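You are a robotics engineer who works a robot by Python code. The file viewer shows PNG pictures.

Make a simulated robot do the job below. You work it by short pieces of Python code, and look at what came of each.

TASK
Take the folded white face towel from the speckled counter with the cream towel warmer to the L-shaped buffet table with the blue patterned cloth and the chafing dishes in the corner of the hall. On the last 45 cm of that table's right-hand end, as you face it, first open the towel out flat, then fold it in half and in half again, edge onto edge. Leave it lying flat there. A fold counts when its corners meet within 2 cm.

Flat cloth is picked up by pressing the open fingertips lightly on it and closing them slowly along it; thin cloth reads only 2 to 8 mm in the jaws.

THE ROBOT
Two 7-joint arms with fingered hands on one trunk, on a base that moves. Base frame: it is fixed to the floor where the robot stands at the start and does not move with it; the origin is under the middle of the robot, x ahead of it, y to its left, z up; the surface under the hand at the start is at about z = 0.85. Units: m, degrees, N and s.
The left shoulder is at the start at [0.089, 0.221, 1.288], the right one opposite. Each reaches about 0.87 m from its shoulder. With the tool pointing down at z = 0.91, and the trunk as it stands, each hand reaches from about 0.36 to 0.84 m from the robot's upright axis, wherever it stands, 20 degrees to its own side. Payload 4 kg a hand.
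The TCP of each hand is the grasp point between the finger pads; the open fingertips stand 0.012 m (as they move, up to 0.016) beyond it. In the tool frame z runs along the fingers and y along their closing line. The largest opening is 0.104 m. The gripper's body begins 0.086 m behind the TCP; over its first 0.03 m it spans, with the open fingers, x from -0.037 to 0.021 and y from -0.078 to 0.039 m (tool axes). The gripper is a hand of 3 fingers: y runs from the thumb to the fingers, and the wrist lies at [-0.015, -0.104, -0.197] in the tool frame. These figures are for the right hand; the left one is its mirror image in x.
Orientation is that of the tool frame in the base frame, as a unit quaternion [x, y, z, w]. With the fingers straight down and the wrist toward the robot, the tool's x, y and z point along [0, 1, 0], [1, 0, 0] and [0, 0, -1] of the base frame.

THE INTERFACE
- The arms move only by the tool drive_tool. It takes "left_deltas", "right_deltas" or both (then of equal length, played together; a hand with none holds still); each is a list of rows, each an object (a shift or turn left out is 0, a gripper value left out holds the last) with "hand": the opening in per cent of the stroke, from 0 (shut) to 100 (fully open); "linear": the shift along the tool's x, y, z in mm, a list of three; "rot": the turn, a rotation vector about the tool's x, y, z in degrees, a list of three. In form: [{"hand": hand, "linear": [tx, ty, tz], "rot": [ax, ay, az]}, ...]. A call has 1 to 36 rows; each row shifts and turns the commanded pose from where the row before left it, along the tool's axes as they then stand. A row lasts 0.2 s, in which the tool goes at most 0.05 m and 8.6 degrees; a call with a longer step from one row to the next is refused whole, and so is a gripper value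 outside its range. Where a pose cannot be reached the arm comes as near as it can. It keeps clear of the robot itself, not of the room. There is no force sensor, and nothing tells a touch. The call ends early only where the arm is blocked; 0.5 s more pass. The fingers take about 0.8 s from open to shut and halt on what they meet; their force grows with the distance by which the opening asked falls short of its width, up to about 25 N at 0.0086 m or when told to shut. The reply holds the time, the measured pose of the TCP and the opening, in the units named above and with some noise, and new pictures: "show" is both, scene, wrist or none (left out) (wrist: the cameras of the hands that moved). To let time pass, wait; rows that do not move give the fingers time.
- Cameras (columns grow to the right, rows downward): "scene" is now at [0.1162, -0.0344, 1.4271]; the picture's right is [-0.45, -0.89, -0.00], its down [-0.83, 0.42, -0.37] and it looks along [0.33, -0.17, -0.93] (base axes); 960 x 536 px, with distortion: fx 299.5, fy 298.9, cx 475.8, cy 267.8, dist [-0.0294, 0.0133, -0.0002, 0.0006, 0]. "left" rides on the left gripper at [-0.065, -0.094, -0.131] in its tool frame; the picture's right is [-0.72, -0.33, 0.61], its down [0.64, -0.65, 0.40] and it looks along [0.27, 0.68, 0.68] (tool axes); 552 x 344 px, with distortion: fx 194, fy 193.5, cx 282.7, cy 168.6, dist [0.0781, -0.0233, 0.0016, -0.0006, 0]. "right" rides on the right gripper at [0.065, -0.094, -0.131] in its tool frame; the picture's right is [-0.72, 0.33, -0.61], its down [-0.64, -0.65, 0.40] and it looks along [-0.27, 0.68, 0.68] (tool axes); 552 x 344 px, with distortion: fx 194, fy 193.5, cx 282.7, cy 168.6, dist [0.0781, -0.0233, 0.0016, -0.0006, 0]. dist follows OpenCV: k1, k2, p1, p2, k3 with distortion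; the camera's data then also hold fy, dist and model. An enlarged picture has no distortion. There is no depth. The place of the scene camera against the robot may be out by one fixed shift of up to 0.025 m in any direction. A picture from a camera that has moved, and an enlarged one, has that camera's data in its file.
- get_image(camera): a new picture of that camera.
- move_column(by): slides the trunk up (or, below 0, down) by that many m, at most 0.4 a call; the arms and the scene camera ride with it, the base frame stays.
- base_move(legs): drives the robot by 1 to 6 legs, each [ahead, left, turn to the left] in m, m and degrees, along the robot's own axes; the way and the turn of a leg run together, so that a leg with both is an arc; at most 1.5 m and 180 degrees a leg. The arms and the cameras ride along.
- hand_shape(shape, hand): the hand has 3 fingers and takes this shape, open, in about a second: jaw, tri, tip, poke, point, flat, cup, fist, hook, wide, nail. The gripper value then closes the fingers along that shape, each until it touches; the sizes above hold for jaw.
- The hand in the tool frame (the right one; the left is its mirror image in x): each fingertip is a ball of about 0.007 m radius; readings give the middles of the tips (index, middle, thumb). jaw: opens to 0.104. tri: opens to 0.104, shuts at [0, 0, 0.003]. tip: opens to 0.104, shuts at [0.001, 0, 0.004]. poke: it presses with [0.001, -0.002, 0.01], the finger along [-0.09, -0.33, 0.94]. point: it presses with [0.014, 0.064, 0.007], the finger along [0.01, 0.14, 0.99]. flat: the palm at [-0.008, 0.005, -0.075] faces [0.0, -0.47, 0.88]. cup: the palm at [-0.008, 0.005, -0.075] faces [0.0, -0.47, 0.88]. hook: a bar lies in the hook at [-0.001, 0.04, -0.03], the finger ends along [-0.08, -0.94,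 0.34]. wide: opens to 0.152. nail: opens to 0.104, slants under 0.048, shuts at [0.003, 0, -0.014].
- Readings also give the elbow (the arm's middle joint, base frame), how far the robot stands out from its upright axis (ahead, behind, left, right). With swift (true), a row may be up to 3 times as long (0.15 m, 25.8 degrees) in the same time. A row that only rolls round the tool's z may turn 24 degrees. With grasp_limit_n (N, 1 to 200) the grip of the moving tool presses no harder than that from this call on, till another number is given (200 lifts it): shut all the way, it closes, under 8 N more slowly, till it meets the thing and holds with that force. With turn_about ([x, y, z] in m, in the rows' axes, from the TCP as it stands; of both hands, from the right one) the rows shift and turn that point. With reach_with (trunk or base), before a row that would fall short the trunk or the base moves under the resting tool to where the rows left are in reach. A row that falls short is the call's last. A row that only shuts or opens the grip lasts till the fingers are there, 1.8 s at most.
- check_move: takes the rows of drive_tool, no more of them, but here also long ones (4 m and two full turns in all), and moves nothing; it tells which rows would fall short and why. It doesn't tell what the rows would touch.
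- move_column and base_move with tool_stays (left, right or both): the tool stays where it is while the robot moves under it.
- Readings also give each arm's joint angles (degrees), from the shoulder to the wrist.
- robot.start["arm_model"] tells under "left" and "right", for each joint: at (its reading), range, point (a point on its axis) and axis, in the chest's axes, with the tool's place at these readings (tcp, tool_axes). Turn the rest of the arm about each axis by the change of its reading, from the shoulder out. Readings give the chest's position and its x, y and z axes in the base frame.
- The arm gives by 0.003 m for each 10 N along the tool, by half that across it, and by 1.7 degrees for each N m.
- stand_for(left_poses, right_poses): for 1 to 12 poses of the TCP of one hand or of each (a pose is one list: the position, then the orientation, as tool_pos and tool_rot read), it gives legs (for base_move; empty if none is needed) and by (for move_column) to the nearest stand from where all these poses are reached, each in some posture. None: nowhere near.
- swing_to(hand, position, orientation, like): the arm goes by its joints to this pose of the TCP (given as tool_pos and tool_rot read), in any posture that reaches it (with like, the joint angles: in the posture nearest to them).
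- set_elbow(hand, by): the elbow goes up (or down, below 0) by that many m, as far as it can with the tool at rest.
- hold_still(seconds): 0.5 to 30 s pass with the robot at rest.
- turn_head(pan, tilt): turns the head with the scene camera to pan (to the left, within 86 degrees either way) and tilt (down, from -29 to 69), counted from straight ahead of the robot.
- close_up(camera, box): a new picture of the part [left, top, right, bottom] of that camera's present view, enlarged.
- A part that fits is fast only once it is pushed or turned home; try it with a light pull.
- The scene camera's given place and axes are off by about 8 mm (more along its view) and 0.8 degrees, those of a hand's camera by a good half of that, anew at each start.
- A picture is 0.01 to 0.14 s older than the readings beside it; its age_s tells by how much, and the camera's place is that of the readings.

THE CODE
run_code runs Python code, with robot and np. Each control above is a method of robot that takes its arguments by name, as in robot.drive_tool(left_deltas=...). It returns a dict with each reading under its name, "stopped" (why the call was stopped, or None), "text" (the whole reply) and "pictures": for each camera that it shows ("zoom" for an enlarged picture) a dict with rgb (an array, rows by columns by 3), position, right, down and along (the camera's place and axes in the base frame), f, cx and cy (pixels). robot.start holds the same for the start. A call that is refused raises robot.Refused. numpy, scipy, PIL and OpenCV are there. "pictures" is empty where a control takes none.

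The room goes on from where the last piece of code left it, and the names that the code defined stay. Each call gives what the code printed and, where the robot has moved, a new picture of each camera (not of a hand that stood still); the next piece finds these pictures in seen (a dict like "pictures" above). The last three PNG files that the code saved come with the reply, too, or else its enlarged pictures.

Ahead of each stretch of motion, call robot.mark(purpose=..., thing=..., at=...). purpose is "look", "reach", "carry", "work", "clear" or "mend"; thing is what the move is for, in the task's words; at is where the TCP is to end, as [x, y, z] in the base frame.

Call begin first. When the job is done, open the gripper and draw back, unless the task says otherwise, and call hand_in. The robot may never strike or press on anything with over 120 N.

Request:
begin()

```text
The code runs in /workdir/runs/start0.
time_s: 0.0
left_tool_pos: [0.6314, 0.0017, 1.1986]
left_tool_rot: [0.707, 0.707, 0.0, -0.001]
left_gripper_width: 0.1036
left_shape: jaw
left_fingertips: [[-0.0064, 0.0583, 0.0027], [0.0116, 0.0587, 0.0045], [-0.0006, -0.0593, 0.0021]]
left_joint angles: [68.0, 15.5, -25.4, 90.9, 25.2, -110.9, 45.0]
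left_elbow: [0.3966, 0.227, 1.1901]
right_tool_pos: [0.4849, -0.402, 1.1028]
right_tool_rot: [0.708, 0.707, 0.0, -0.001]
right_gripper_width: 0.1036
right_shape: jaw
right_fingertips: [[0.0055, 0.0578, 0.0038], [-0.0111, 0.0593, 0.0044], [-0.0002, -0.0596, 0.0018]]
right_joint angles: [34.7, 113.7, -43.8, 124.0, 80.9, -39.9, 40.4]
right_elbow: [0.0889, -0.5243, 1.401]
trunk travel left (down, up): [-0.69, 0.25]
robot x, y, heading: [0.0003, 0.0017, 0.1]
stands out: [0.707, 0.305, 0.302, 0.601]
chest position: [0.0028, -0.0007, 1.275]
chest axes: [[1.0, 0.0, -0.0024], [0.0, 1.0, 0.0018], [0.0024, -0.0018, 1.0]]
head pan, tilt: [-26.9, 67.9]
at 0 s; pictures: scene, right, left
```

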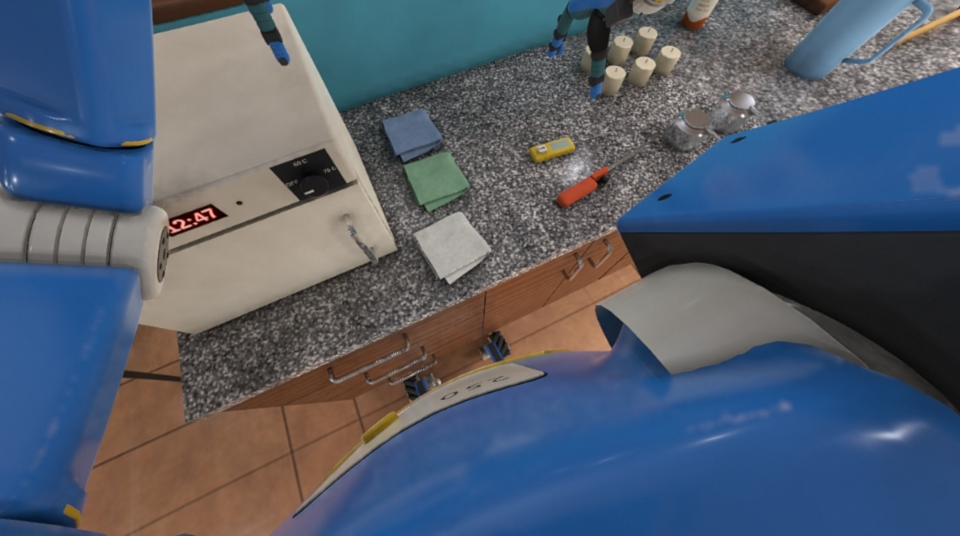

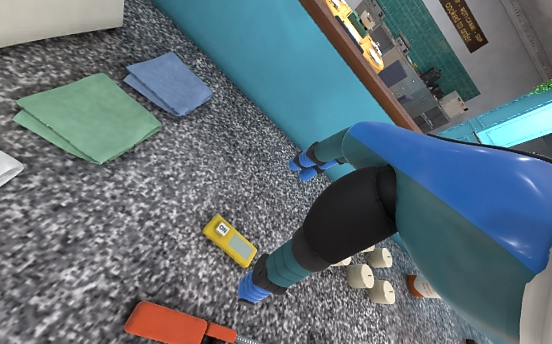

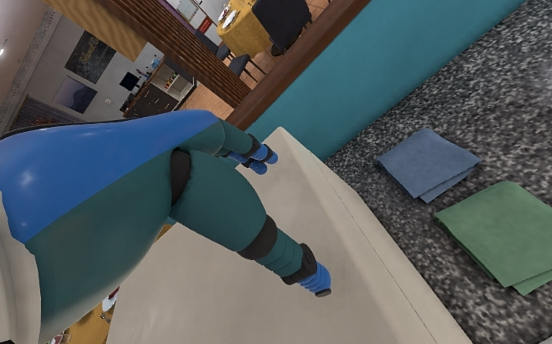

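```python
s=robot.start
print(s.keys())
print({k:v for k,v in s.items() if k not in('pictures','text')})
for c,p in s['pictures'].items():
    print(c,{k:(v if k!='rgb' else v.shape) for k,v in p.items()})
r=robot.close_up(camera='scene',box=[390,190,520,300])
print({k:(v if k!='rgb' else v.shape) for k,v in r['pictures']['zoom'].items()})
```

```text
dict_keys(['stopped', 'text', 'time_s', 'left_tool_pos', 'left_tool_rot', 'left_gripper_width', 'left_shape', 'left_fingertips', 'left_joint angles', 'left_elbow', 'right_tool_pos', 'right_tool_rot', 'right_gripper_width', 'right_shape', 'right_fingertips', 'right_joint angles', 'right_elbow', 'trunk travel left (down, up)', 'robot x, y, heading', 'stands out', 'chest position', 'chest axes', 'head pan, tilt', 'pictures', 'arm_model'])
{'stopped': None, 'time_s': 0.0, 'left_tool_pos': [0.6314, 0.0017, 1.1986], 'left_tool_rot': [0.707, 0.707, 0.0, -0.001], 'left_gripper_width': 0.1036, 'left_shape': 'jaw', 'left_fingertips': [[-0.0064, 0.0583, 0.0027], [0.0116, 0.0587, 0.0045], [-0.0006, -0.0593, 0.0021]], 'left_joint angles': [68.0, 15.5, -25.4, 90.9, 25.2, -110.9, 45.0], 'left_elbow': [0.3966, 0.227, 1.1901], 'right_tool_pos': [0.4849, -0.402, 1.1028], 'right_tool_rot': [0.708, 0.707, 0.0, -0.001], 'right_gripper_width': 0.1036, 'right_shape': 'jaw', 'right_fingertips': [[0.0055, 0.0578, 0.0038], [-0.0111, 0.0593, 0.0044], [-0.0002, -0.0596, 0.0018]], 'right_joint angles': [34.7, 113.7, -43.8, 124.0, 80.9, -39.9, 40.4], 'right_elbow': [0.0889, -0.5243, 1.401], 'trunk travel left (down, up)': [-0.69, 0.25], 'robot x, y, heading': [0.0003, 0.0017, 0.1], 'stands out': [0.707, 0.305, 0.302, 0.601], 'chest position': [0.0028, -0.0007, 1.275], 'chest axes': [[1.0, 0.0, -0.0024], [0.0, 1.0, 0.0018], [0.0024, -0.0018, 1.0]], 'head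 pan, tilt': [-26.9, 67.9], 'arm_model': {'left': {'at': [68.03, 15.51, -25.4, 90.86, 25.19, -110.94, 45.01], 'range': [[-66.0, 170.0], [-23.0, 147.0], [-147.0, 147.0], [2.0, 144.0], [-164.0, 164.0], [-115.0, 115.0], [-172.0, 172.0]], 'point': [[0.0669, 0.1573, 0.0007], [0.0861, 0.2235, 0.013], [0.1752, 0.2314, -0.0219], [0.3927, 0.23, -0.083], [0.4525, 0.1647, -0.0234], [0.5201, 0.0214, 0.1258], [0.5534, 0.0213, 0.082]], 'axis': [[0.0007, -0.9559, -0.2938], [0.3719, -0.2725, 0.8874], [-0.9279, -0.0819, 0.3638], [-0.1834, -0.7491, -0.6365], [-0.3107, 0.6585, -0.6854], [-0.5629, -0.7086, -0.4256], [-0.6043, 0.0015, 0.7968]], 'slides': [False, False, False, False, False, False, False], 'tcp': [0.6252, 0.0059, -0.0711], 'tool_axes': [[-0.0008, 1.0, -0.0025], [1.0, 0.0008, 0.0031], [0.0031, -0.0025, -1.0]]}, 'right': {'at': [34.72, 113.73, -43.84, 123.98, 80.85, -39.91, 40.36], 'range': [[-66.0, 170.0], [-23.0, 147.0], [-147.0, 147.0], [2.0, 144.0], [-164.0, 164.0], [-115.0, 115.0], [-172.0, 172.0]], 'point': [[0.0669, -0.1527, 0.0013], [0.0787, -0.2216, 0.005], [0.0724, -0.31, 0.0419], [0.0872, -0.5199, 0.1244], [0.1895, -0.5024, 0.0995], [0.3752, -0.4124, 0.0308], [0.4085, -0.4125, -0.013]], 'axis': [[-0.0007, -0.9548, 0.2972], [-0.8207, -0.1693, -0.5457], [-0.0658, -0.9207, 0.3846], [0.159, 0.3708, 0.915], [0.8537, 0.4139, -0.3161], [0.5149, -0.7618, 0.3931], [0.6046, -0.0022, -0.7965]], 'slides': [False, False, False, False, False, False, False], 'tcp': [0.4804, -0.3978, -0.1661], 'tool_axes': [[0.0011, 1.0, -0.002], [1.0, -0.0011, 0.0036], [0.0036, -0.002, -1.0]]}}}
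scene {'position': array([ 0.1162, -0.0344,  1.4271]), 'right': array([-4.518e-01, -8.921e-01, -5.000e-04]), 'down': array([-0.8275,  0.4192, -0.3735]), 'along': array([ 0.3335, -0.1683, -0.9276]), 'f': 299.5, 'cx': 475.8, 'cy': 267.8, 'fy': 298.9, 'dist': array([-0.0294,  0.0133, -0.0002,  0.0006,  0.    ]), 'model': 'radial', 'age_s': 0.033, 'rgb': (536, 960, 3)}
right {'position': array([ 0.3923, -0.3386,  1.2349]), 'right': array([ 0.3259, -0.7201,  0.6125]), 'down': array([-0.6534, -0.6398, -0.4045]), 'along': array([ 0.6832, -0.2683, -0.6791]), 'f': 194.0, 'cx': 282.7, 'cy': 168.6, 'fy': 193.5, 'dist': array([ 0.0781, -0.0233,  0.0016, -0.0006,  0.    ]), 'model': 'radial', 'age_s': 0.028, 'rgb': (344, 552, 3)}
left {'position': array([ 0.5382, -0.0628,  1.3297]), 'right': array([-0.3265, -0.7189, -0.6136]), 'down': array([-0.6541,  0.6405, -0.4024]), 'along': array([ 0.6823,  0.2699, -0.6795]), 'f': 194.0, 'cx': 282.7, 'cy': 168.6, 'fy': 193.5, 'dist': array([ 0.0781, -0.0233,  0.0016, -0.0006,  0.    ]), 'model': 'radial', 'age_s': 0.016, 'rgb': (344, 552, 3)}
{'position': array([ 0.1162, -0.0344,  1.4271]), 'right': array([-4.518e-01, -8.921e-01, -5.000e-04]), 'down': array([-0.8275,  0.4192, -0.3735]), 'along': array([ 0.3335, -0.1683, -0.9276]), 'f': 1454.8, 'cx': 581.7, 'cy': 380.3, 'age_s': 0.033, 'rgb': (538, 960, 3)}
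at 0 s; pictures: 002_zoom.png
```

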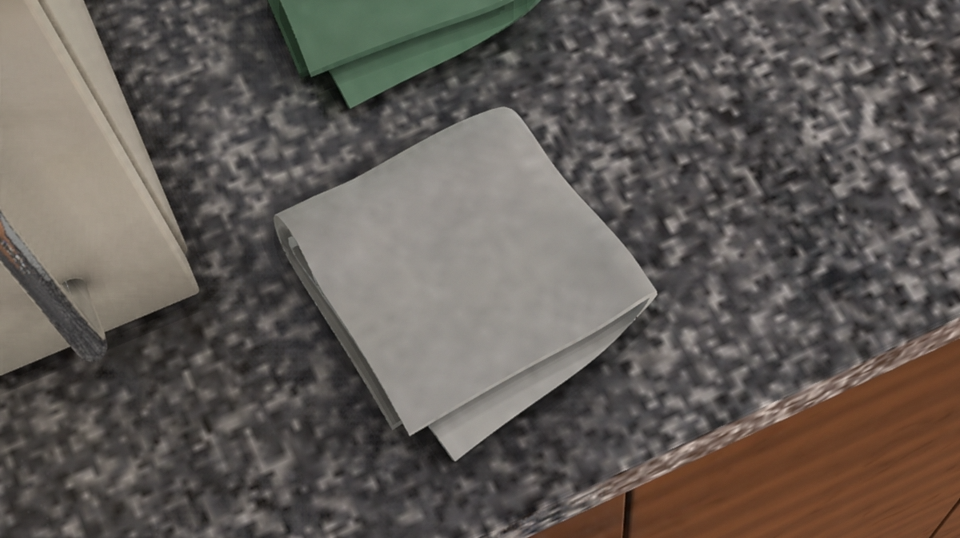

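```python
import cv2, json
from PIL import Image
from scipy.spatial.transform import Rotation as Rot
np.set_printoptions(precision=4,suppress=True,linewidth=150)
def Kof(p): return np.array([[p['f'],0,p['cx']],[0,p.get('fy',p['f']),p['cy']],[0,0,1.]])
def ray(p,uv):
    uv=np.array(uv,float).reshape(-1,1,2)
    d=p.get('dist',None)
    n=cv2.undistortPoints(uv,Kof(p),None if d is None else np.array(d,float)).reshape(-1,2)
    v=n[:,:1]*p['right']+n[:,1:]*p['down']+p['along']
    return v
def onz(p,uv,z):
    v=ray(p,uv); t=(z-p['position'][2])/v[:,2]
    o=p['position']+v*t[:,None]
    return o if len(o)>1 else o[0]
def proj(p,X):
    X=np.array(X,float).reshape(-1,3)-p['position']
    c=np.stack([X@p['right'],X@p['down'],X@p['along']],1)
    d=p.get('dist',None)
    uv,_=cv2.projectPoints(c,np.zeros(3),np.zeros(3),Kof(p),np.zeros(5) if d is None else np.array(d,float))
    return uv.reshape(-1,2)
def tri(obs):
    A=np.zeros((3,3));b=np.zeros(3)
    for p,uv in obs:
        v=ray(p,uv)[0];v/=np.linalg.norm(v);M=np.eye(3)-np.outer(v,v);A+=M;b+=M@p['position']
    X=np.linalg.solve(A,b)
    res=[]
    for p,uv in obs:
        v=ray(p,uv)[0];v/=np.linalg.norm(v);d=X-p['position'];res.append(np.linalg.norm(d-v*(d@v)))
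    return X,res
def save(a,name): Image.fromarray(np.asarray(a).astype(np.uint8)).save(name)
def zoom(cam,box):
    return robot.close_up(camera=cam,box=[int(b) for b in box])['pictures']['zoom']
Z0=r['pictures']['zoom']
print(onz(Z0,[[275,215],[510,108],[657,292],[410,435],[456,461],[393,429]],0.86))
print(onz(s['pictures']['scene'],[[186,420],[615,229],[178,335],[397,250],[192,333]],0.85))
z1=zoom('scene',[425,250,475,290]); z2=zoom('scene',[405,215,450,260]); z3=zoom('scene',[460,225,500,270])
```

```text
[[ 0.4512 -0.0523  0.86  ]
 [ 0.4539 -0.1685  0.86  ]
 [ 0.342  -0.1847  0.86  ]
 [ 0.3304 -0.0629  0.86  ]
 [ 0.3115 -0.075   0.86  ]
 [ 0.336  -0.0577  0.86  ]]
[[ 0.2963  0.4436  0.85  ]
 [ 0.2674 -0.4544  0.85  ]
 [ 0.459   0.4393  0.85  ]
 [ 0.4363 -0.0076  0.85  ]
 [ 0.4508  0.4144  0.85  ]]
at 0 s; pictures: 003_zoom.png, 004_zoom.png, 005_zoom.png
```

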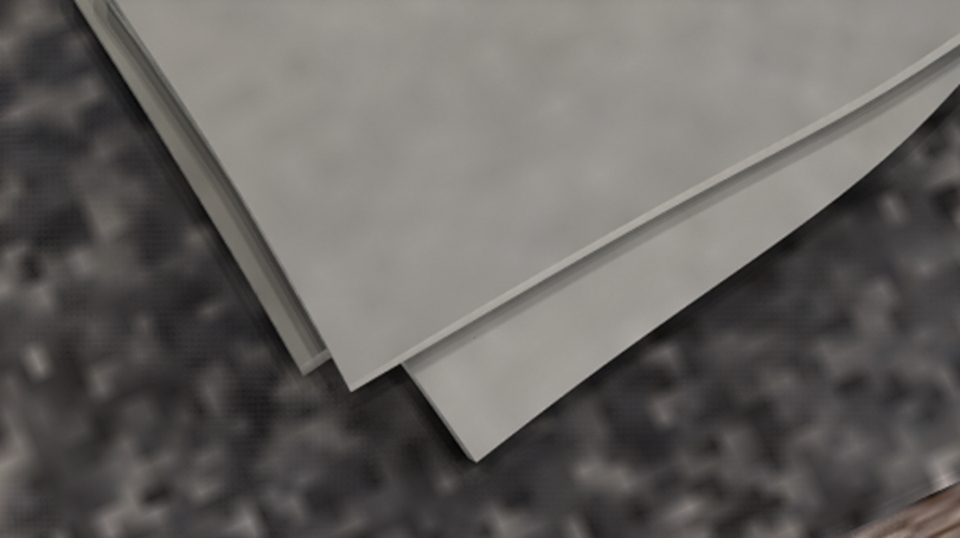

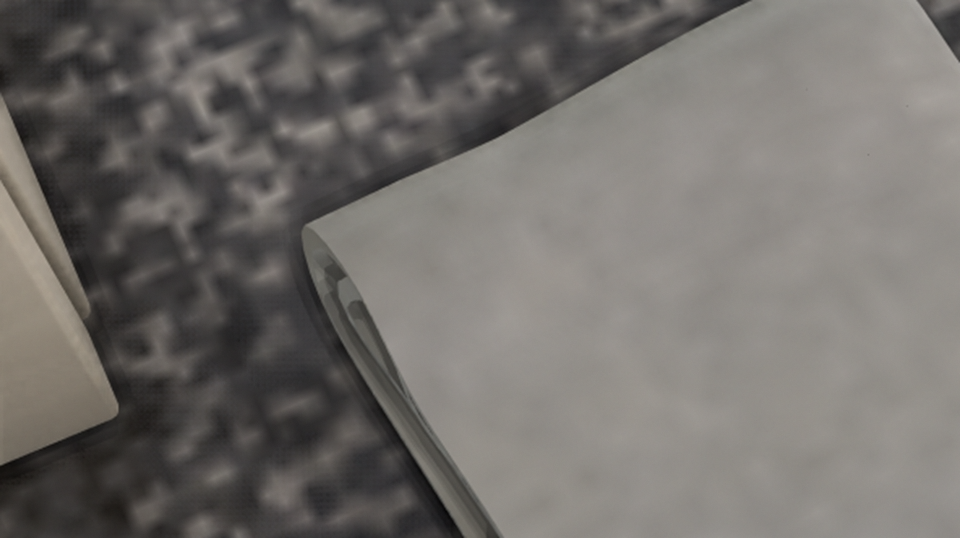

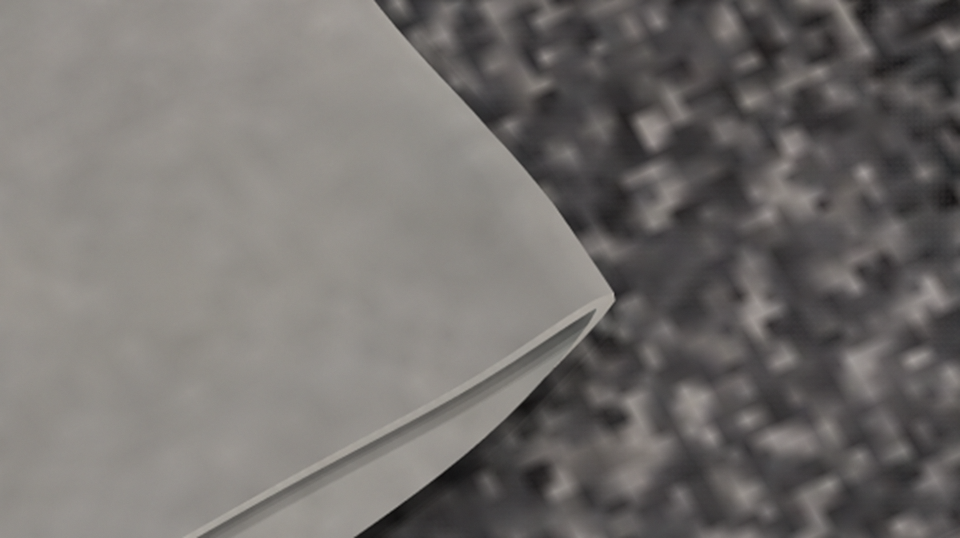

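```python
robot.mark(purpose='look',thing='L-shaped buffet table',at=s['right_tool_pos'])
r=robot.turn_head(pan=-75,tilt=12); PA=r['pictures']['scene']; save(PA['rgb'],'a.png')
r=robot.turn_head(pan=0,tilt=12); PB=r['pictures']['scene']; save(PB['rgb'],'b.png')
r=robot.turn_head(pan=80,tilt=12); PC=r['pictures']['scene']
print(r['text'])
```

```text
time_s: 5.5
left_tool_pos: [0.631, 0.0017, 1.1986]
left_tool_rot: [0.707, 0.707, -0.001, -0.002]
left_gripper_width: 0.1036
left_shape: jaw
left_fingertips: [[-0.0064, 0.0583, 0.0027], [0.0116, 0.0587, 0.0045], [-0.0006, -0.0593, 0.0021]]
left_joint angles: [68.1, 15.5, -25.4, 90.9, 25.2, -111.0, 45.0]
left_elbow: [0.3966, 0.227, 1.1901]
right_tool_pos: [0.485, -0.4021, 1.1024]
right_tool_rot: [0.708, 0.707, 0.0, -0.001]
right_gripper_width: 0.1036
right_shape: jaw
right_fingertips: [[0.0055, 0.0578, 0.0038], [-0.0111, 0.0593, 0.0044], [-0.0002, -0.0596, 0.0018]]
right_joint angles: [34.7, 113.7, -43.8, 123.9, 80.9, -39.9, 40.2]
right_elbow: [0.0916, -0.5214, 1.3948]
trunk travel left (down, up): [-0.69, 0.25]
robot x, y, heading: [0.0003, 0.0017, 0.1]
stands out: [0.707, 0.305, 0.302, 0.601]
chest position: [0.0028, -0.0006, 1.275]
chest axes: [[1.0, 0.0, -0.0024], [0.0, 1.0, 0.0018], [0.0024, -0.0018, 1.0]]
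head pan, tilt: [80.1, 12.0]
at 5 s; pictures: scene, a.png, b.png
```

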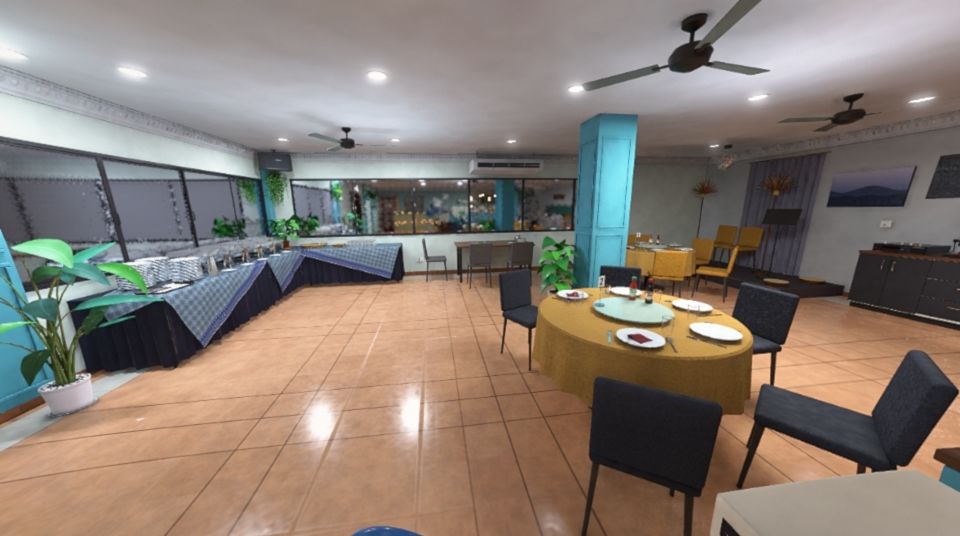

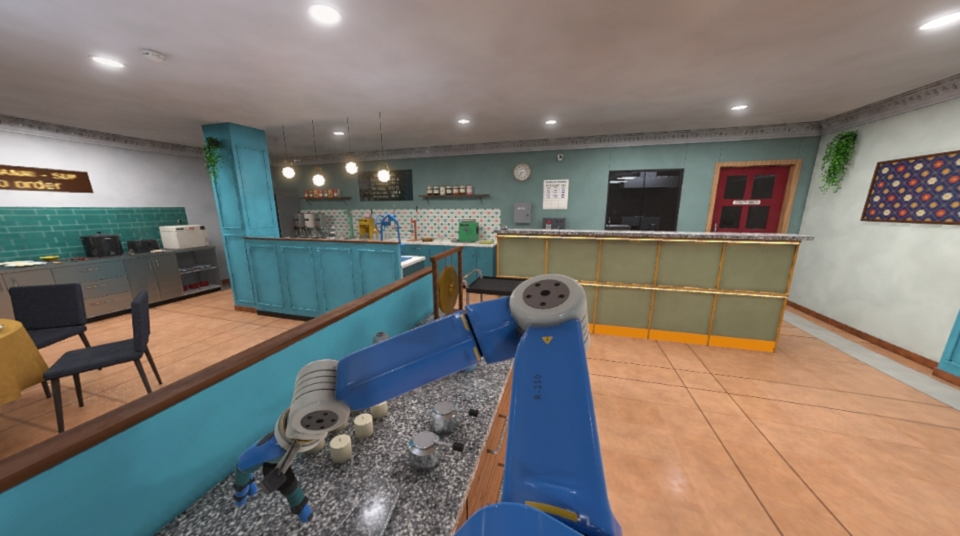

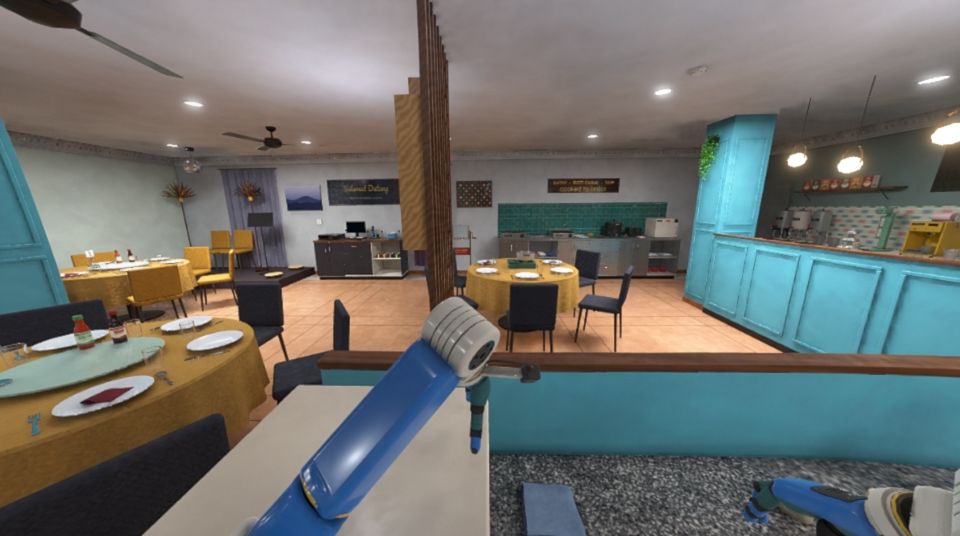

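```python
print({k:v for k,v in PC.items() if k!='rgb'})
zb=zoom('scene',[260,205,440,305]); zc=zoom('scene',[60,200,320,380])
print(onz(PC,[[402,281],[303,286],[175,368],[90,375],[585,540],[690,540],[740,488],[530,371],[503,354]],0))
```

```text
{'position': array([0.0758, 0.1233, 1.5327]), 'right': array([ 0.985 , -0.1728, -0.0027]), 'down': array([-0.0382, -0.2027, -0.9785]), 'along': array([ 0.1685,  0.9639, -0.2062]), 'f': 299.5, 'cx': 475.8, 'cy': 267.8, 'fy': 298.9, 'dist': array([-0.0294,  0.0133, -0.0002,  0.0006,  0.    ]), 'model': 'radial', 'age_s': 0.033}
[[-0.3951  6.2677  0.    ]
 [-2.2835  6.2122  0.    ]
 [-2.354   3.1783  0.    ]
 [-3.027   3.1883  0.    ]
 [ 0.7609  1.1043  0.    ]
 [ 1.2428  1.0202  0.    ]
 [ 1.7396  1.1953  0.    ]
 [ 1.0139  2.5439  0.    ]
 [ 0.8496  2.9093  0.    ]]
at 5 s; pictures: 010_zoom.png, 011_zoom.png
```

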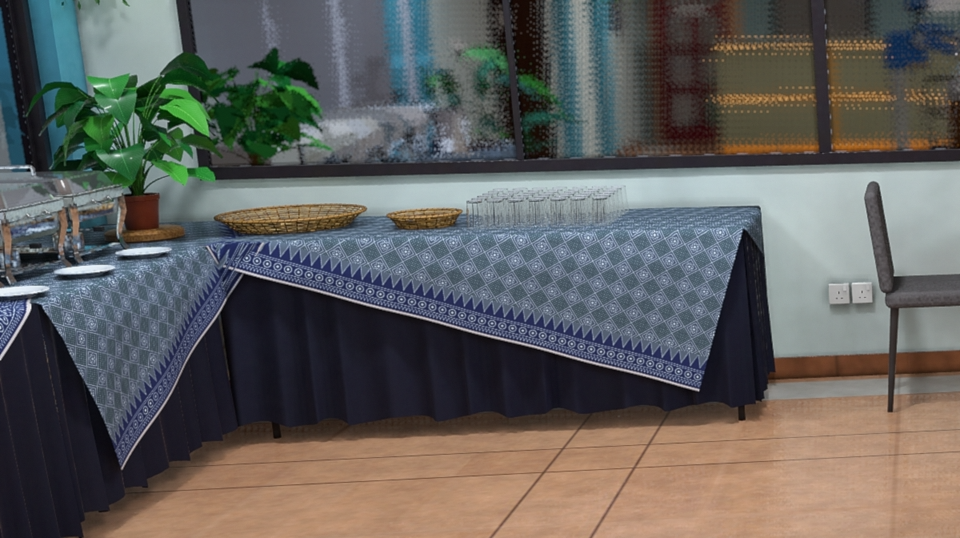

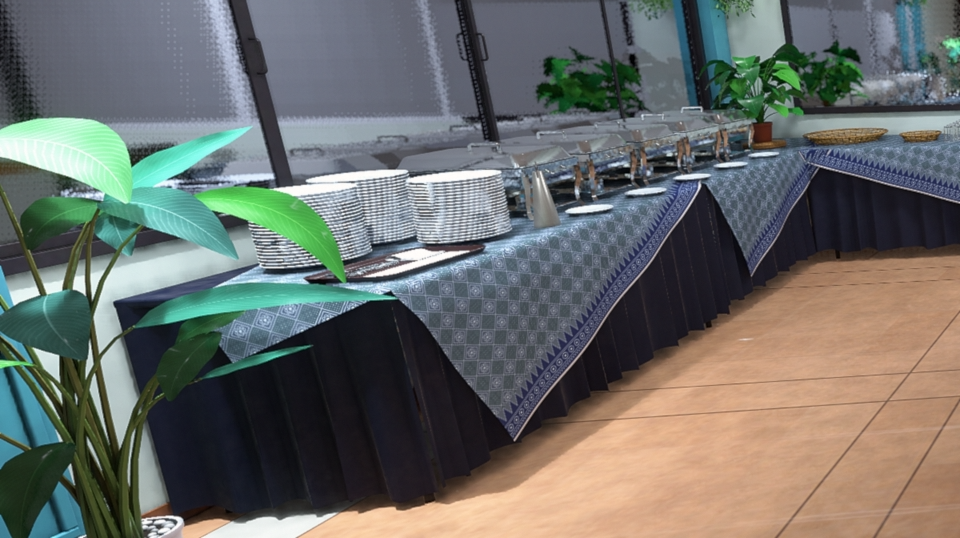

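```python
robot.mark(purpose='look',thing='folded white face towel',at=s['right_tool_pos'])
r=robot.turn_head(pan=-15,tilt=62); S1=r['pictures']['scene']
ST=r
R1=zoom('right',[0,30,260,200]); L1=zoom('left',[330,110,552,330])
uv=proj(S1,[0.48,-0.15,0.85])[0];print(uv)
S1z=zoom('scene',[uv[0]-150,uv[1]-90,uv[0]+150,uv[1]+110])
```

```text
[490.1506 244.7296]
at 8 s; pictures: scene, 013_zoom.png, 014_zoom.png, 015_zoom.png
```

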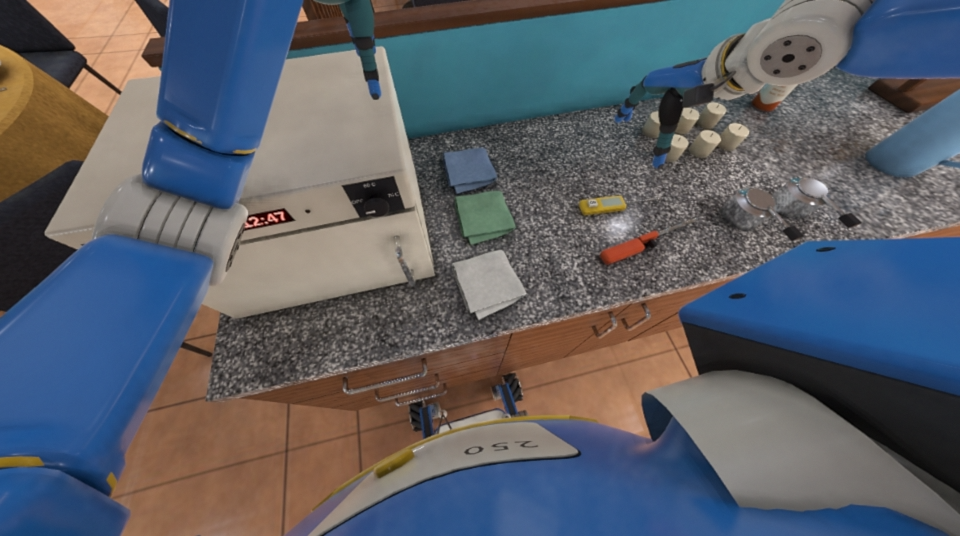

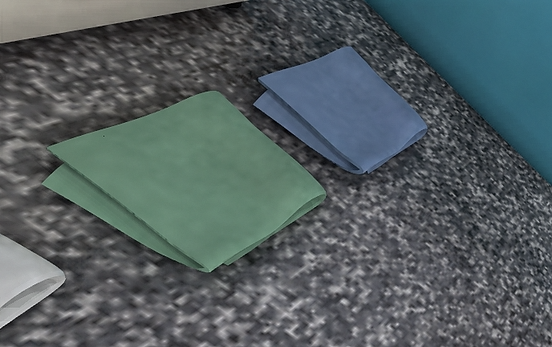

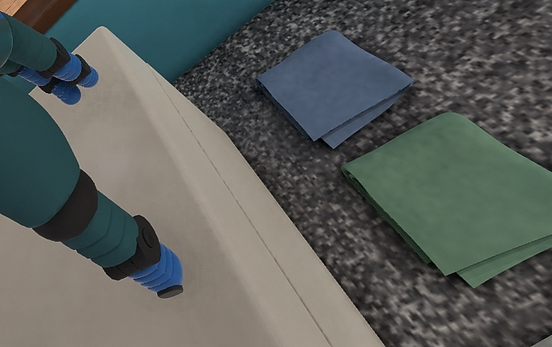

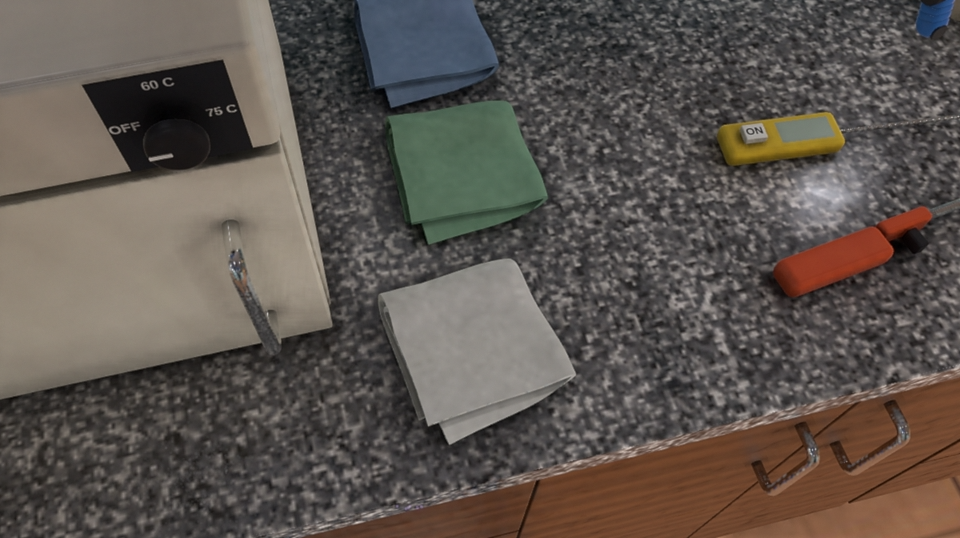

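```python
def ortho(p,z,c,half,res=0.0005,fw=np.array([1.,0,0])):
    # image up = fw, image left = left of fw
    lf=np.array([-fw[1],fw[0],0])
    hu,hv=(half,half) if np.isscalar(half) else half
    nu,nv=int(2*hu/res),int(2*hv/res)
    U,V=np.meshgrid(hu-np.arange(nu)*res,hv-np.arange(nv)*res,indexing='ij')
    X=np.array([c[0],c[1],z])+U[...,None]*fw+V[...,None]*lf
    D=X-p['position']
    zc=D@p['along']; x=(D@p['right'])/zc; y=(D@p['down'])/zc
    d=p.get('dist',None)
    if d is not None:
        r2=x*x+y*y; k=1+d[0]*r2+d[1]*r2*r2+d[4]*r2**3
        x,y=x*k+2*d[2]*x*y+d[3]*(r2+2*x*x), y*k+d[2]*(r2+2*y*y)+2*d[3]*x*y
        zc=np.where(r2>4,-1,zc)
    mx=(x*p['f']+p['cx']).astype(np.float32); my=(y*p.get('fy',p['f'])+p['cy']).astype(np.float32)
    mx[zc<=0]=-10
    im=cv2.remap(p['rgb'],mx,my,cv2.INTER_CUBIC)
    ok=(mx>1)&(my>1)&(mx<p['rgb'].shape[1]-2)&(my<p['rgb'].shape[0]-2)
    return dict(im=im,mx=mx,my=my,ok=ok,X=X)
def match(pa,pb,z,c,half,res=0.0007,win=20,search=60,step=30,thr=0.6,fw=np.array([1.,0,0])):
    A=ortho(pa,z,c,half,res,fw);B=ortho(pb,z,c,half,res,fw)
    def prep(o):
        g=cv2.cvtColor(o['im'],cv2.COLOR_RGB2GRAY).astype(np.float32)
        return cv2.GaussianBlur(g,(0,0),1.2)-cv2.GaussianBlur(g,(0,0),8)
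    ga,gb=prep(A),prep(B); out=[]
    H,W=ga.shape
    for i in range(win,H-win,step):
        for j in range(win,W-win,step):
            if not A['ok'][i-win:i+win+1,j-win:j+win+1].all(): continue
            t=ga[i-win:i+win+1,j-win:j+win+1]
            if t.std()<3: continue
            i0,j0=max(0,i-win-search),max(0,j-win-search)
            m=cv2.matchTemplate(gb[i0:i+win+search+1,j0:j+win+search+1],t,cv2.TM_CCOEFF_NORMED)
            a,b=np.unravel_index(m.argmax(),m.shape)
            if m[a,b]<thr or a in(0,m.shape[0]-1) or b in (0,m.shape[1]-1): continue
            m2=m.copy(); m2[max(0,a-6):a+7,max(0,b-6):b+7]=-1
            if m2.max()>m[a,b]-0.12: continue
            da=0.5*(m[a-1,b]-m[a+1,b])/(m[a-1,b]-2*m[a,b]+m[a+1,b]); db=0.5*(m[a,b-1]-m[a,b+1])/(m[a,b-1]-2*m[a,b]+m[a,b+1])
            ib,jb=i0+a+da+win,j0+b+db+win
            if not B['ok'][int(ib),int(jb)]: continue
            Xb=B['X'][0,0]+(B['X'][1,0]-B['X'][0,0])*ib+(B['X'][0,1]-B['X'][0,0])*jb
            out.append((proj(pa,A['X'][i,j])[0],proj(pb,Xb)[0],A['X'][i,j],Xb,m[a,b]))
    return out
for n,(a,b) in dict(RL=(R1,L1),RS=(R1,S1z),LS=(L1,S1z)).items():
    M=match(a,b,0.85,[0.55,-0.15],0.2)
    T=[tri([(a,m[0]),(b,m[1])]) for m in M]
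    print(n,len(M))
    if M:
        print(np.median([m[3]-m[2] for m in M],0),np.percentile([t[0][2] for t in T],[10,50,90]),np.median([t[1][0] for t in T]))
save(np.hstack([ortho(p,0.85,[0.5,-0.13],(0.22,0.14),0.0007)['im'] for p in (R1,L1,S1z)]),'a.png')
```

```text
RL 58
[ 0.0044 -0.0026  0.    ] [0.8497 0.8499 0.8532] 0.002438045746524756
RS 85
[-0.0189  0.0081  0.    ] [0.8291 0.8323 0.838 ] 0.00638782687340015
LS 76
[-0.0238  0.0064  0.    ] [0.8048 0.8142 0.8183] 0.0023162560532566413
at 8 s; pictures: a.png
```

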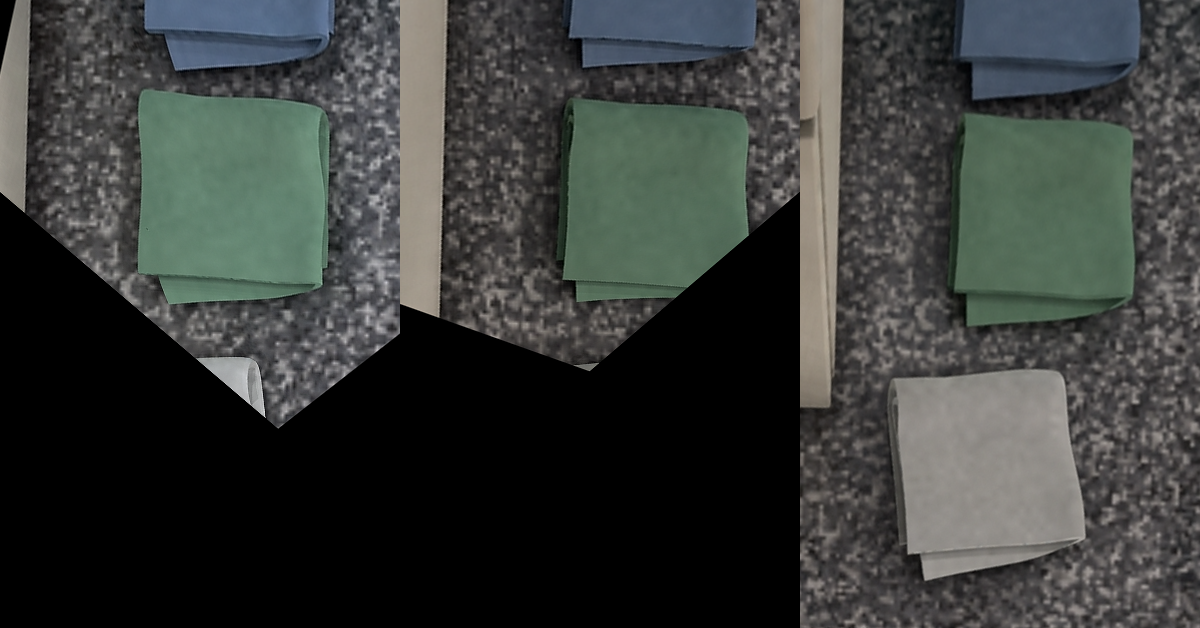

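```python
from scipy.spatial.transform import Slerp
from scipy.optimize import least_squares
LOG=[]
CMD={}
def sync(r,hands=('left','right')):
    for h in hands: CMD[h]=[np.array(r[h+'_tool_pos'],float),Rot.from_quat(r[h+'_tool_rot'])]
sync(ST)
HAND={'left':100.,'right':100.}
RD=Rot.from_matrix(np.array([[0,1,0],[1,0,0],[0,0,-1.]]).T)
def ori(yaw=0,pitch=0,roll=0):
    # yaw about base z; pitch>0: fingers point forward (about tool x); roll about tool y
    return Rot.from_euler('z',yaw,degrees=True)*RD*Rot.from_euler('x',-pitch,degrees=True)*Rot.from_euler('y',roll,degrees=True)
def seg(a,b,n,ease=True):
    # a,b: (pos,rot,hand)
    out=[];sl=Slerp([0,1],Rot.concatenate([a[1],b[1]]))
    for i in range(1,n+1):
        t=i/n
        if ease: t=0.5*t+0.5*(0.5-0.5*np.cos(np.pi*t))
        out.append((np.array(a[0])*(1-t)+np.array(b[0])*t,sl(min(t,1)),a[2]*(1-t)+b[2]*t))
    return out
def cur(h): return (CMD[h][0].copy(),CMD[h][1],HAND[h])
def path(h,*wps,ease=True):
    # wps: (pos,rot,hand,n)
    a=cur(h);out=[]
    for p,R,g,n in wps:
        b=(a[0] if p is None else np.array(p,float),a[1] if R is None else R,a[2] if g is None else g)
        out+=seg(a,b,n,ease);a=b
    return out
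def torows(h,P):
    p,R,_=cur(h);rows=[]
    for q,Q,g in P:
        rows.append({'hand':float(np.clip(g,0,100)),'linear':(R.inv().apply(q-p)*1000).tolist(),'rot':(R.inv()*Q).as_rotvec(degrees=True).tolist()})
        p,R=q,Q
    return rows
def pad(L,Rr):
    if L and Rr:
        n=max(len(L),len(Rr)); L=L+[L[-1]]*(n-len(L)); Rr=Rr+[Rr[-1]]*(n-len(Rr))
    return L,Rr
def check(left=None,right=None):
    left,right=pad(left,right);kw={}
    if left: kw['left_deltas']=torows('left',left)
    if right: kw['right_deltas']=torows('right',right)
    r=robot.check_move(**kw); print(r['text']); return r
def go(left=None,right=None,quiet=False,**kw):
    global ST
    left,right=pad(left,right)
    if left: kw['left_deltas']=torows('left',left)
    if right: kw['right_deltas']=torows('right',right)
    r=robot.drive_tool(**kw); ST=r
    for h,P in(('left',left),('right',right)):
        if P:
            CMD[h]=[P[-1][0].copy(),P[-1][1]];HAND[h]=P[-1][2]
            e=np.array(r[h+'_tool_pos'])-CMD[h][0]; a=(Rot.from_quat(r[h+'_tool_rot'])*CMD[h][1].inv()).as_rotvec(degrees=True)
            LOG.append((h,HAND[h],r[h+'_gripper_width'],r[h+'_fingertips'],r[h+'_shape']))
            if not quiet: print(h,'pos',r[h+'_tool_pos'],'err mm',(e*1000).round(1),'deg',a.round(1),'w',r[h+'_gripper_width'],'tips',r[h+'_fingertips'])
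    if r['stopped']: print('STOPPED',r['stopped']); print(r['text'])
    return r
def tips(h,r=None):
    r=r or ST
    return np.array(r[h+'_tool_pos'])+Rot.from_quat(r[h+'_tool_rot']).apply(r[h+'_fingertips'])
print(ori(0,20).apply([0,0,1]),ori(0,20).apply([0,1,0]))
P=path('right',([0.455,-0.135,0.95],ori(3,-8),55,9))
r=check(right=P)
P2=path('right',([0.455,-0.135,0.95],ori(3,-8),55,9),([0.455,-0.125,0.86],ori(3,-8),55,4))
r=check(right=P2)
```

```text
[ 0.342   0.     -0.9397] [0.9397 0.     0.342 ]
every row is in reach
right fingertips at the last pose, as now bent (base frame): [[0.511, -0.125, 0.942], [0.513, -0.142, 0.941], [0.396, -0.137, 0.959]]
every row is in reach
right fingertips at the last pose, as now bent (base frame): [[0.511, -0.115, 0.852], [0.513, -0.132, 0.85], [0.396, -0.127, 0.869]]
at 8 s; pictures: scene
```

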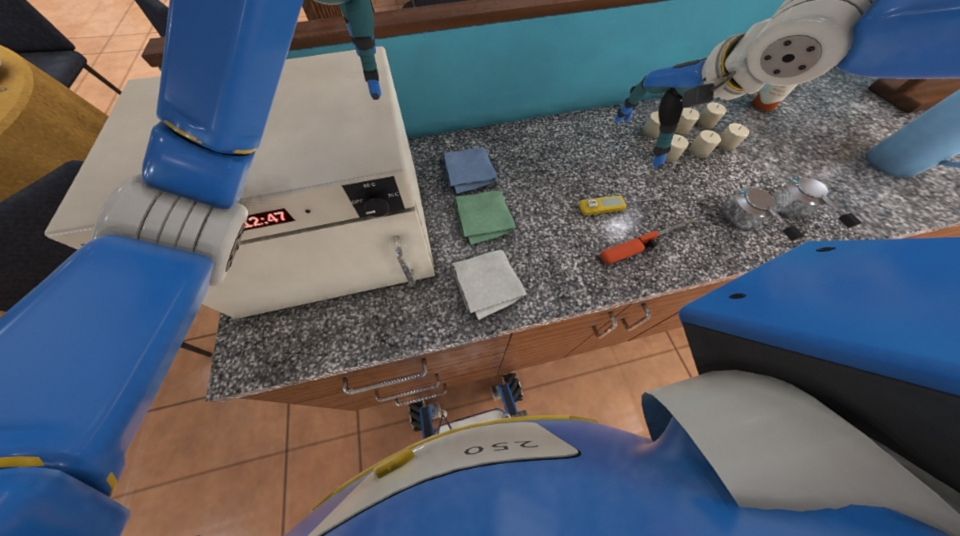

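```python
robot.mark(purpose='reach',thing='folded white face towel',at=[0.46,-0.122,0.862])
r=go(right=path('right',([0.458,-0.125,0.925],ori(4,-6),50,10)))
R2=robot.get_image(camera='right')['pictures']['right']
R2a=zoom('right',[0,90,300,344]); R2b=zoom('right',[60,170,300,344])
uv=proj(S1,[0.45,-0.12,0.85])[0]
S2z=zoom('scene',[uv[0]-100,uv[1]-80,uv[0]+100,uv[1]+60])
print(r['text'])
```

```text
right pos [0.4587, -0.1249, 0.9265] err mm [0.7 0.1 1.5] deg [ 0.  0. -0.] w 0.0511 tips [[0.007, 0.0325, 0.0041], [-0.011, 0.0332, 0.0036], [0.0, -0.0339, 0.0024]]
time_s: 10.6
left_tool_pos: [0.631, 0.0017, 1.1986]
left_tool_rot: [0.707, 0.707, -0.001, -0.002]
left_gripper_width: 0.1036
left_shape: jaw
left_fingertips: [[-0.0064, 0.0583, 0.0027], [0.0116, 0.0587, 0.0045], [-0.0006, -0.0593, 0.0021]]
left_joint angles: [68.1, 15.4, -25.5, 90.9, 25.1, -111.1, 45.1]
left_elbow: [0.3939, 0.2263, 1.1882]
right_tool_pos: [0.4587, -0.1249, 0.9265]
right_tool_rot: [0.681, 0.73, -0.038, -0.036]
right_gripper_width: 0.0511
right_shape: jaw
right_fingertips: [[0.007, 0.0325, 0.0041], [-0.011, 0.0332, 0.0036], [0.0, -0.0339, 0.0024]]
right_joint angles: [39.7, 54.7, -60.1, 128.4, 30.7, -81.8, 73.3]
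right_elbow: [0.2663, -0.4501, 1.1426]
right joints allow a turn about the tool's z of: [90.0, -240.0]
trunk travel left (down, up): [-0.69, 0.25]
robot x, y, heading: [0.0003, 0.0017, 0.1]
stands out: [0.707, 0.304, 0.303, 0.519]
chest position: [0.0042, -0.0006, 1.2734]
chest axes: [[1.0, 0.0001, -0.0028], [-0.0001, 1.0, 0.001], [0.0028, -0.001, 1.0]]
head pan, tilt: [-15.0, 62.0]
at 11 s; pictures: scene, right, 022_zoom.png, 023_zoom.png, 024_zoom.png
```

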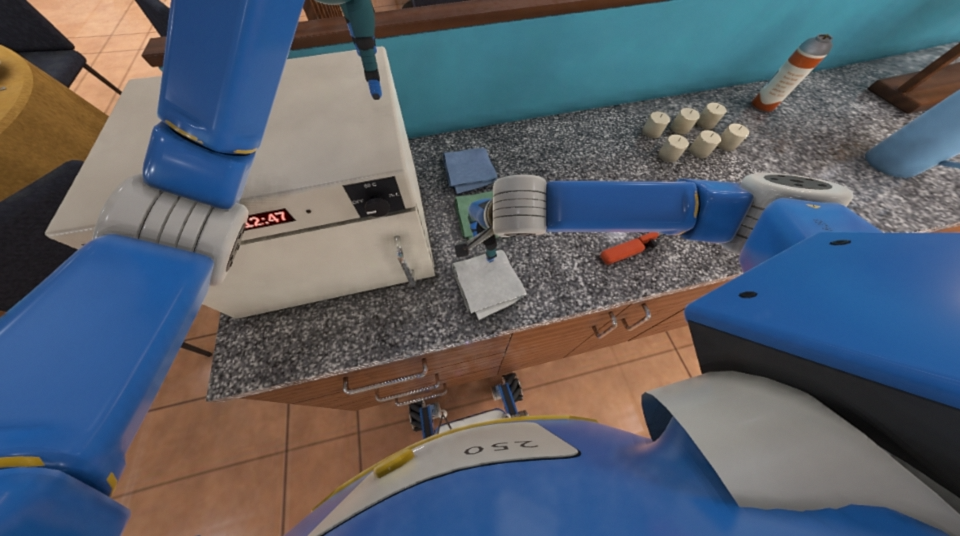

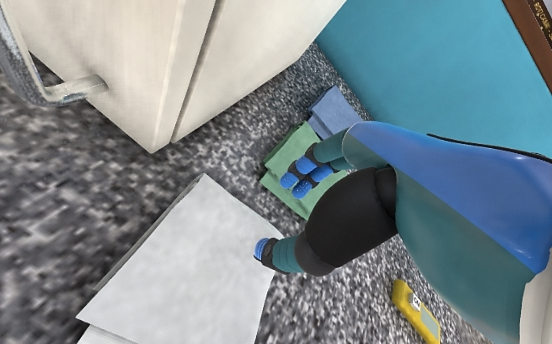

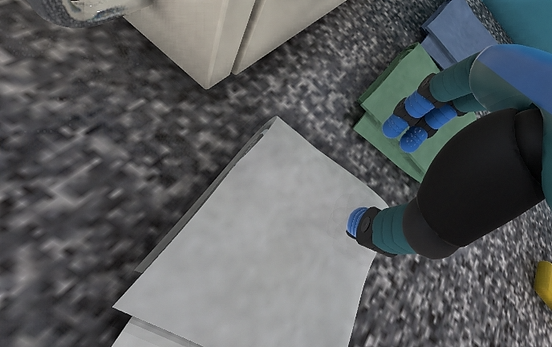

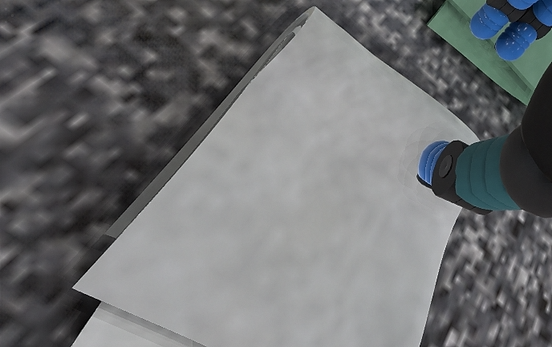

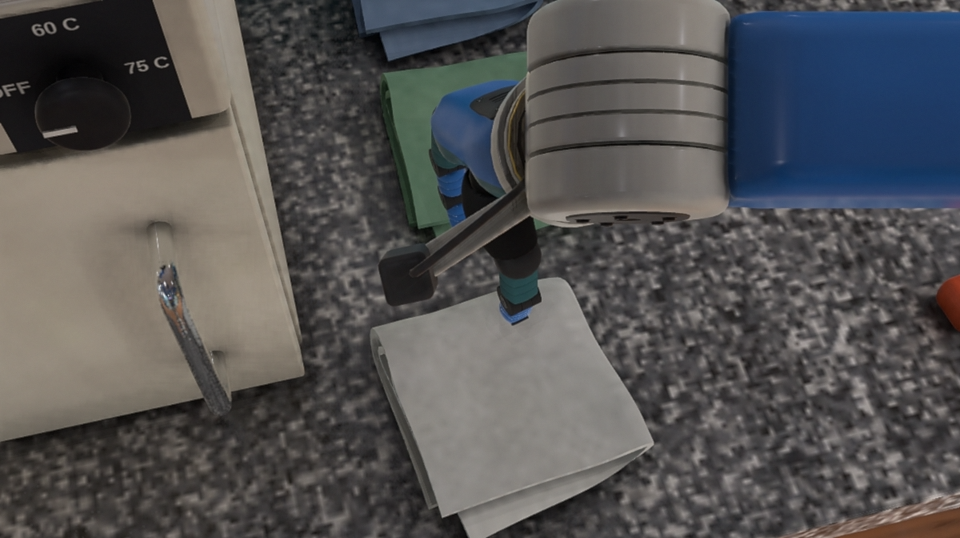

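```python
CAL={'right':np.zeros(6),'left':np.zeros(6),'scene':np.zeros(9)}
def tag(p,cam,head=0.): 
    p['cam']=cam;p['head']=head;return p
def fix(p,cal=None):
    cal=cal or CAL; c=cal[p['cam']]
    A=np.stack([p['right'],p['down'],p['along']],1)
    U,_,Vt=np.linalg.svd(A);A=U@Vt
    B=A@Rot.from_rotvec(np.radians(c[3:6])).as_matrix()
    pos=p['position']+A@c[:3]*1e-3
    if len(c)>6: pos=pos+Rot.from_euler('z',p.get('head',0),degrees=True).apply(c[6:9]*1e-3)
    q=dict(p);q.update(position=pos,right=B[:,0],down=B[:,1],along=B[:,2]);return q
for p in(R1,R2,R2a,R2b): tag(p,'right')
tag(L1,'left')
for p in (S1,S1z,S2z,Z0): tag(p,'scene')
PAIRS=[]
def addpair(a,b,plane,z,c,half,**kw):
    M=match(fix(a),fix(b),z,c,half,**kw)
    if len(M)>=4:
        d=np.array([m[3]-m[2] for m in M]);k=np.linalg.norm(d-np.median(d,0),axis=1)<0.008
        M=[m for m,kk in zip(M,k) if kk]
    if len(M)>=4:
        PAIRS.append((a,b,plane,np.array([m[0] for m in M]),np.array([m[1] for m in M])))
        print(len(M),np.median([m[3]-m[2] for m in M],0))
    else: print('few',len(M))
PL={'counter':0.85}
TIPOBS=[]
def bundle():
    global CAL
    names=list(PL)
    def unpack(x): return {'right':x[:6],'left':x[6:12],'scene':x[12:21]},dict(zip(names,x[21:]))
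    sig=np.array([3,3,4,.3,.3,.3]*2+[5,5,8,.5,.5,.5,12,12,12])
    def f(x,parts=False):
        cal,pl=unpack(x);res=[]
        for a,b,n,ua,ub in PAIRS:
            d=(onz(fix(a,cal),ua,pl[n]*1e-3)-onz(fix(b,cal),ub,pl[n]*1e-3))[:,:2]*1e3
            res.append(d.ravel()/(0.5*max(1,np.sqrt(len(ua)/12))))
        for p,X,uv,sg in TIPOBS:
            q=fix(p,cal);res.append((proj(q,X)[0]-uv)*((X-q['position'])@q['along'])/q['f']*1e3/sg)
        if parts: return res
        return np.concatenate(res+[x[:21]/sig])
    x0=np.concatenate([CAL['right'],CAL['left'],CAL['scene'],[PL[n]*1e3 for n in names]])
    o=least_squares(f,x0,loss='soft_l1',f_scale=2.0)
    CAL,pl=unpack(o.x)
    for n in names: PL[n]=pl[n]*1e-3
    sd=np.sqrt(np.diag(np.linalg.inv(o.jac.T@o.jac)))
    print({k:v.round(2) for k,v in CAL.items()},PL,'sd',sd.round(1))
    print([round(float(np.sqrt(np.mean(v**2))),2) for v in f(o.x,True)])
for a,b in[(R1,L1),(R1,S1z),(L1,S1z),(R2a,S1z),(R2a,L1),(R2a,R1),(Z0,S1z),(R2a,Z0),(R2,S1z)]:
    addpair(a,b,'counter',0.85,[0.5,-0.15],0.22,step=25)
bundle()
save(np.hstack([ortho(fix(p),PL['counter'],[0.43,-0.12],(0.12,0.1),0.0005)['im'] for p in (R2a,S1z,Z0)]),'a.png')
```

```text
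61 [ 0.0044 -0.0026  0.    ]
113 [-0.0185  0.0082  0.    ]
89 [-0.0236  0.0061  0.    ]
124 [-0.0178  0.0053  0.    ]
46 [ 0.0005 -0.0006  0.    ]
31 [-0.0031  0.0013  0.    ]
190 [-0.0014 -0.0018  0.    ]
84 [-0.0162  0.0061  0.    ]
126 [-0.0182  0.005   0.    ]
{'right': array([-0.57, -1.72,  1.81, -0.13,  0.07,  0.24]), 'left': array([1.59, 0.33, 1.57, 0.1 , 0.11, 0.47]), 'scene': array([ 7.91, -5.6 ,  9.27, -0.1 , -0.3 ,  0.66,  4.41,  3.81, 20.85])} {'counter': np.float64(0.8517417728048522)} sd [2.1 2.3 2.8 0.1 0.1 0.  2.4 2.3 2.8 0.2 0.2 0.1 3.5 3.  6.1 0.1 0.1 0.1 2.6 3.7 7.1 2.6]
[0.5, 0.11, 0.63, 0.27, 0.46, 0.28, 0.19, 0.39, 0.32]
at 11 s; pictures: a.png
```

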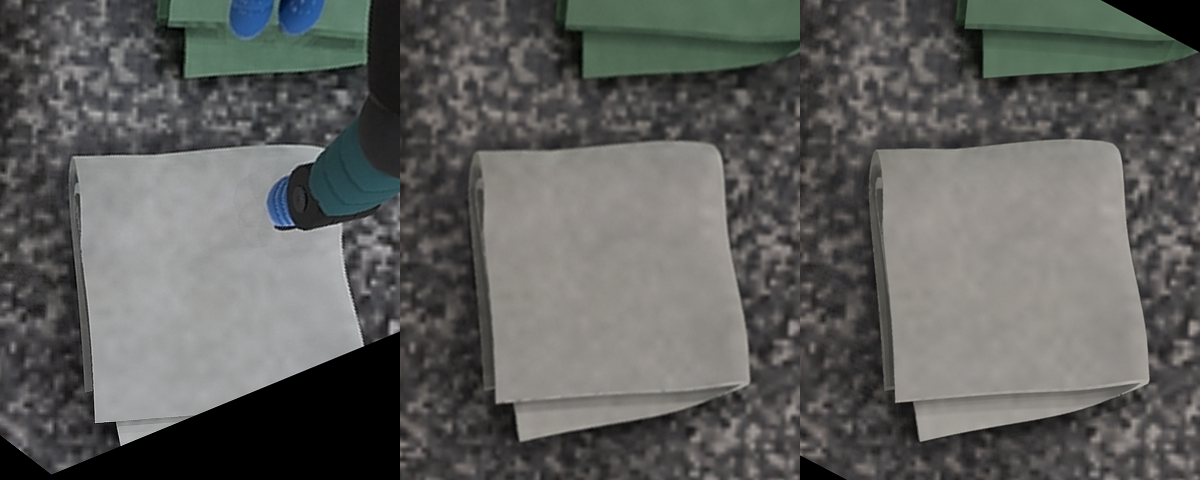

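```python
print('L4 corner',tri([(fix(R2b),[73,288]),(fix(Z0),[410,435])]))
print('spine left',tri([(fix(R2b),[315,7]),(fix(Z0),[277,215])]))
print('spine right',tri([(fix(R1),[65,277]),(fix(Z0),[508,109])]))
print(onz(fix(Z0),[[657,292],[456,461],[393,429]],0.857))
def draw(p,pts,rad=None,col=(255,0,0),sc=1):
    q=fix(p);im=cv2.resize(p['rgb'],None,fx=sc,fy=sc,interpolation=cv2.INTER_CUBIC)
    for X in np.array(pts).reshape(-1,3):
        u=(proj(q,X)[0]+0.5)*sc-0.5; rr=3 if rad is None else rad*q['f']*sc/((X-q['position'])@q['along'])
        cv2.circle(im,(int(round(u[0])),int(round(u[1]))),int(rr),col,1,cv2.LINE_AA)
    return im
zz=tag(zoom('right',[240,150,340,280]),'right')
save(draw(zz,tips('right'),0.007,sc=2),'a.png'); save(draw(S2z,tips('right'),0.007),'b.png')
```

```text
L4 corner (array([ 0.342 , -0.0673,  0.8699]), [np.float64(0.0002729615315158802), np.float64(0.0002729615315158934)])
spine left (array([ 0.4623, -0.0578,  0.8725]), [np.float64(0.0003009377083286869), np.float64(0.0003009377083287467)])
spine right (array([ 0.4674, -0.1743,  0.8661]), [np.float64(1.3254620118151974e-06), np.float64(1.3254620117443573e-06)])
[[ 0.3574 -0.1931  0.857 ]
 [ 0.3273 -0.08    0.857 ]
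 [ 0.3528 -0.0623  0.857 ]]
at 11 s; pictures: a.png, b.png
```

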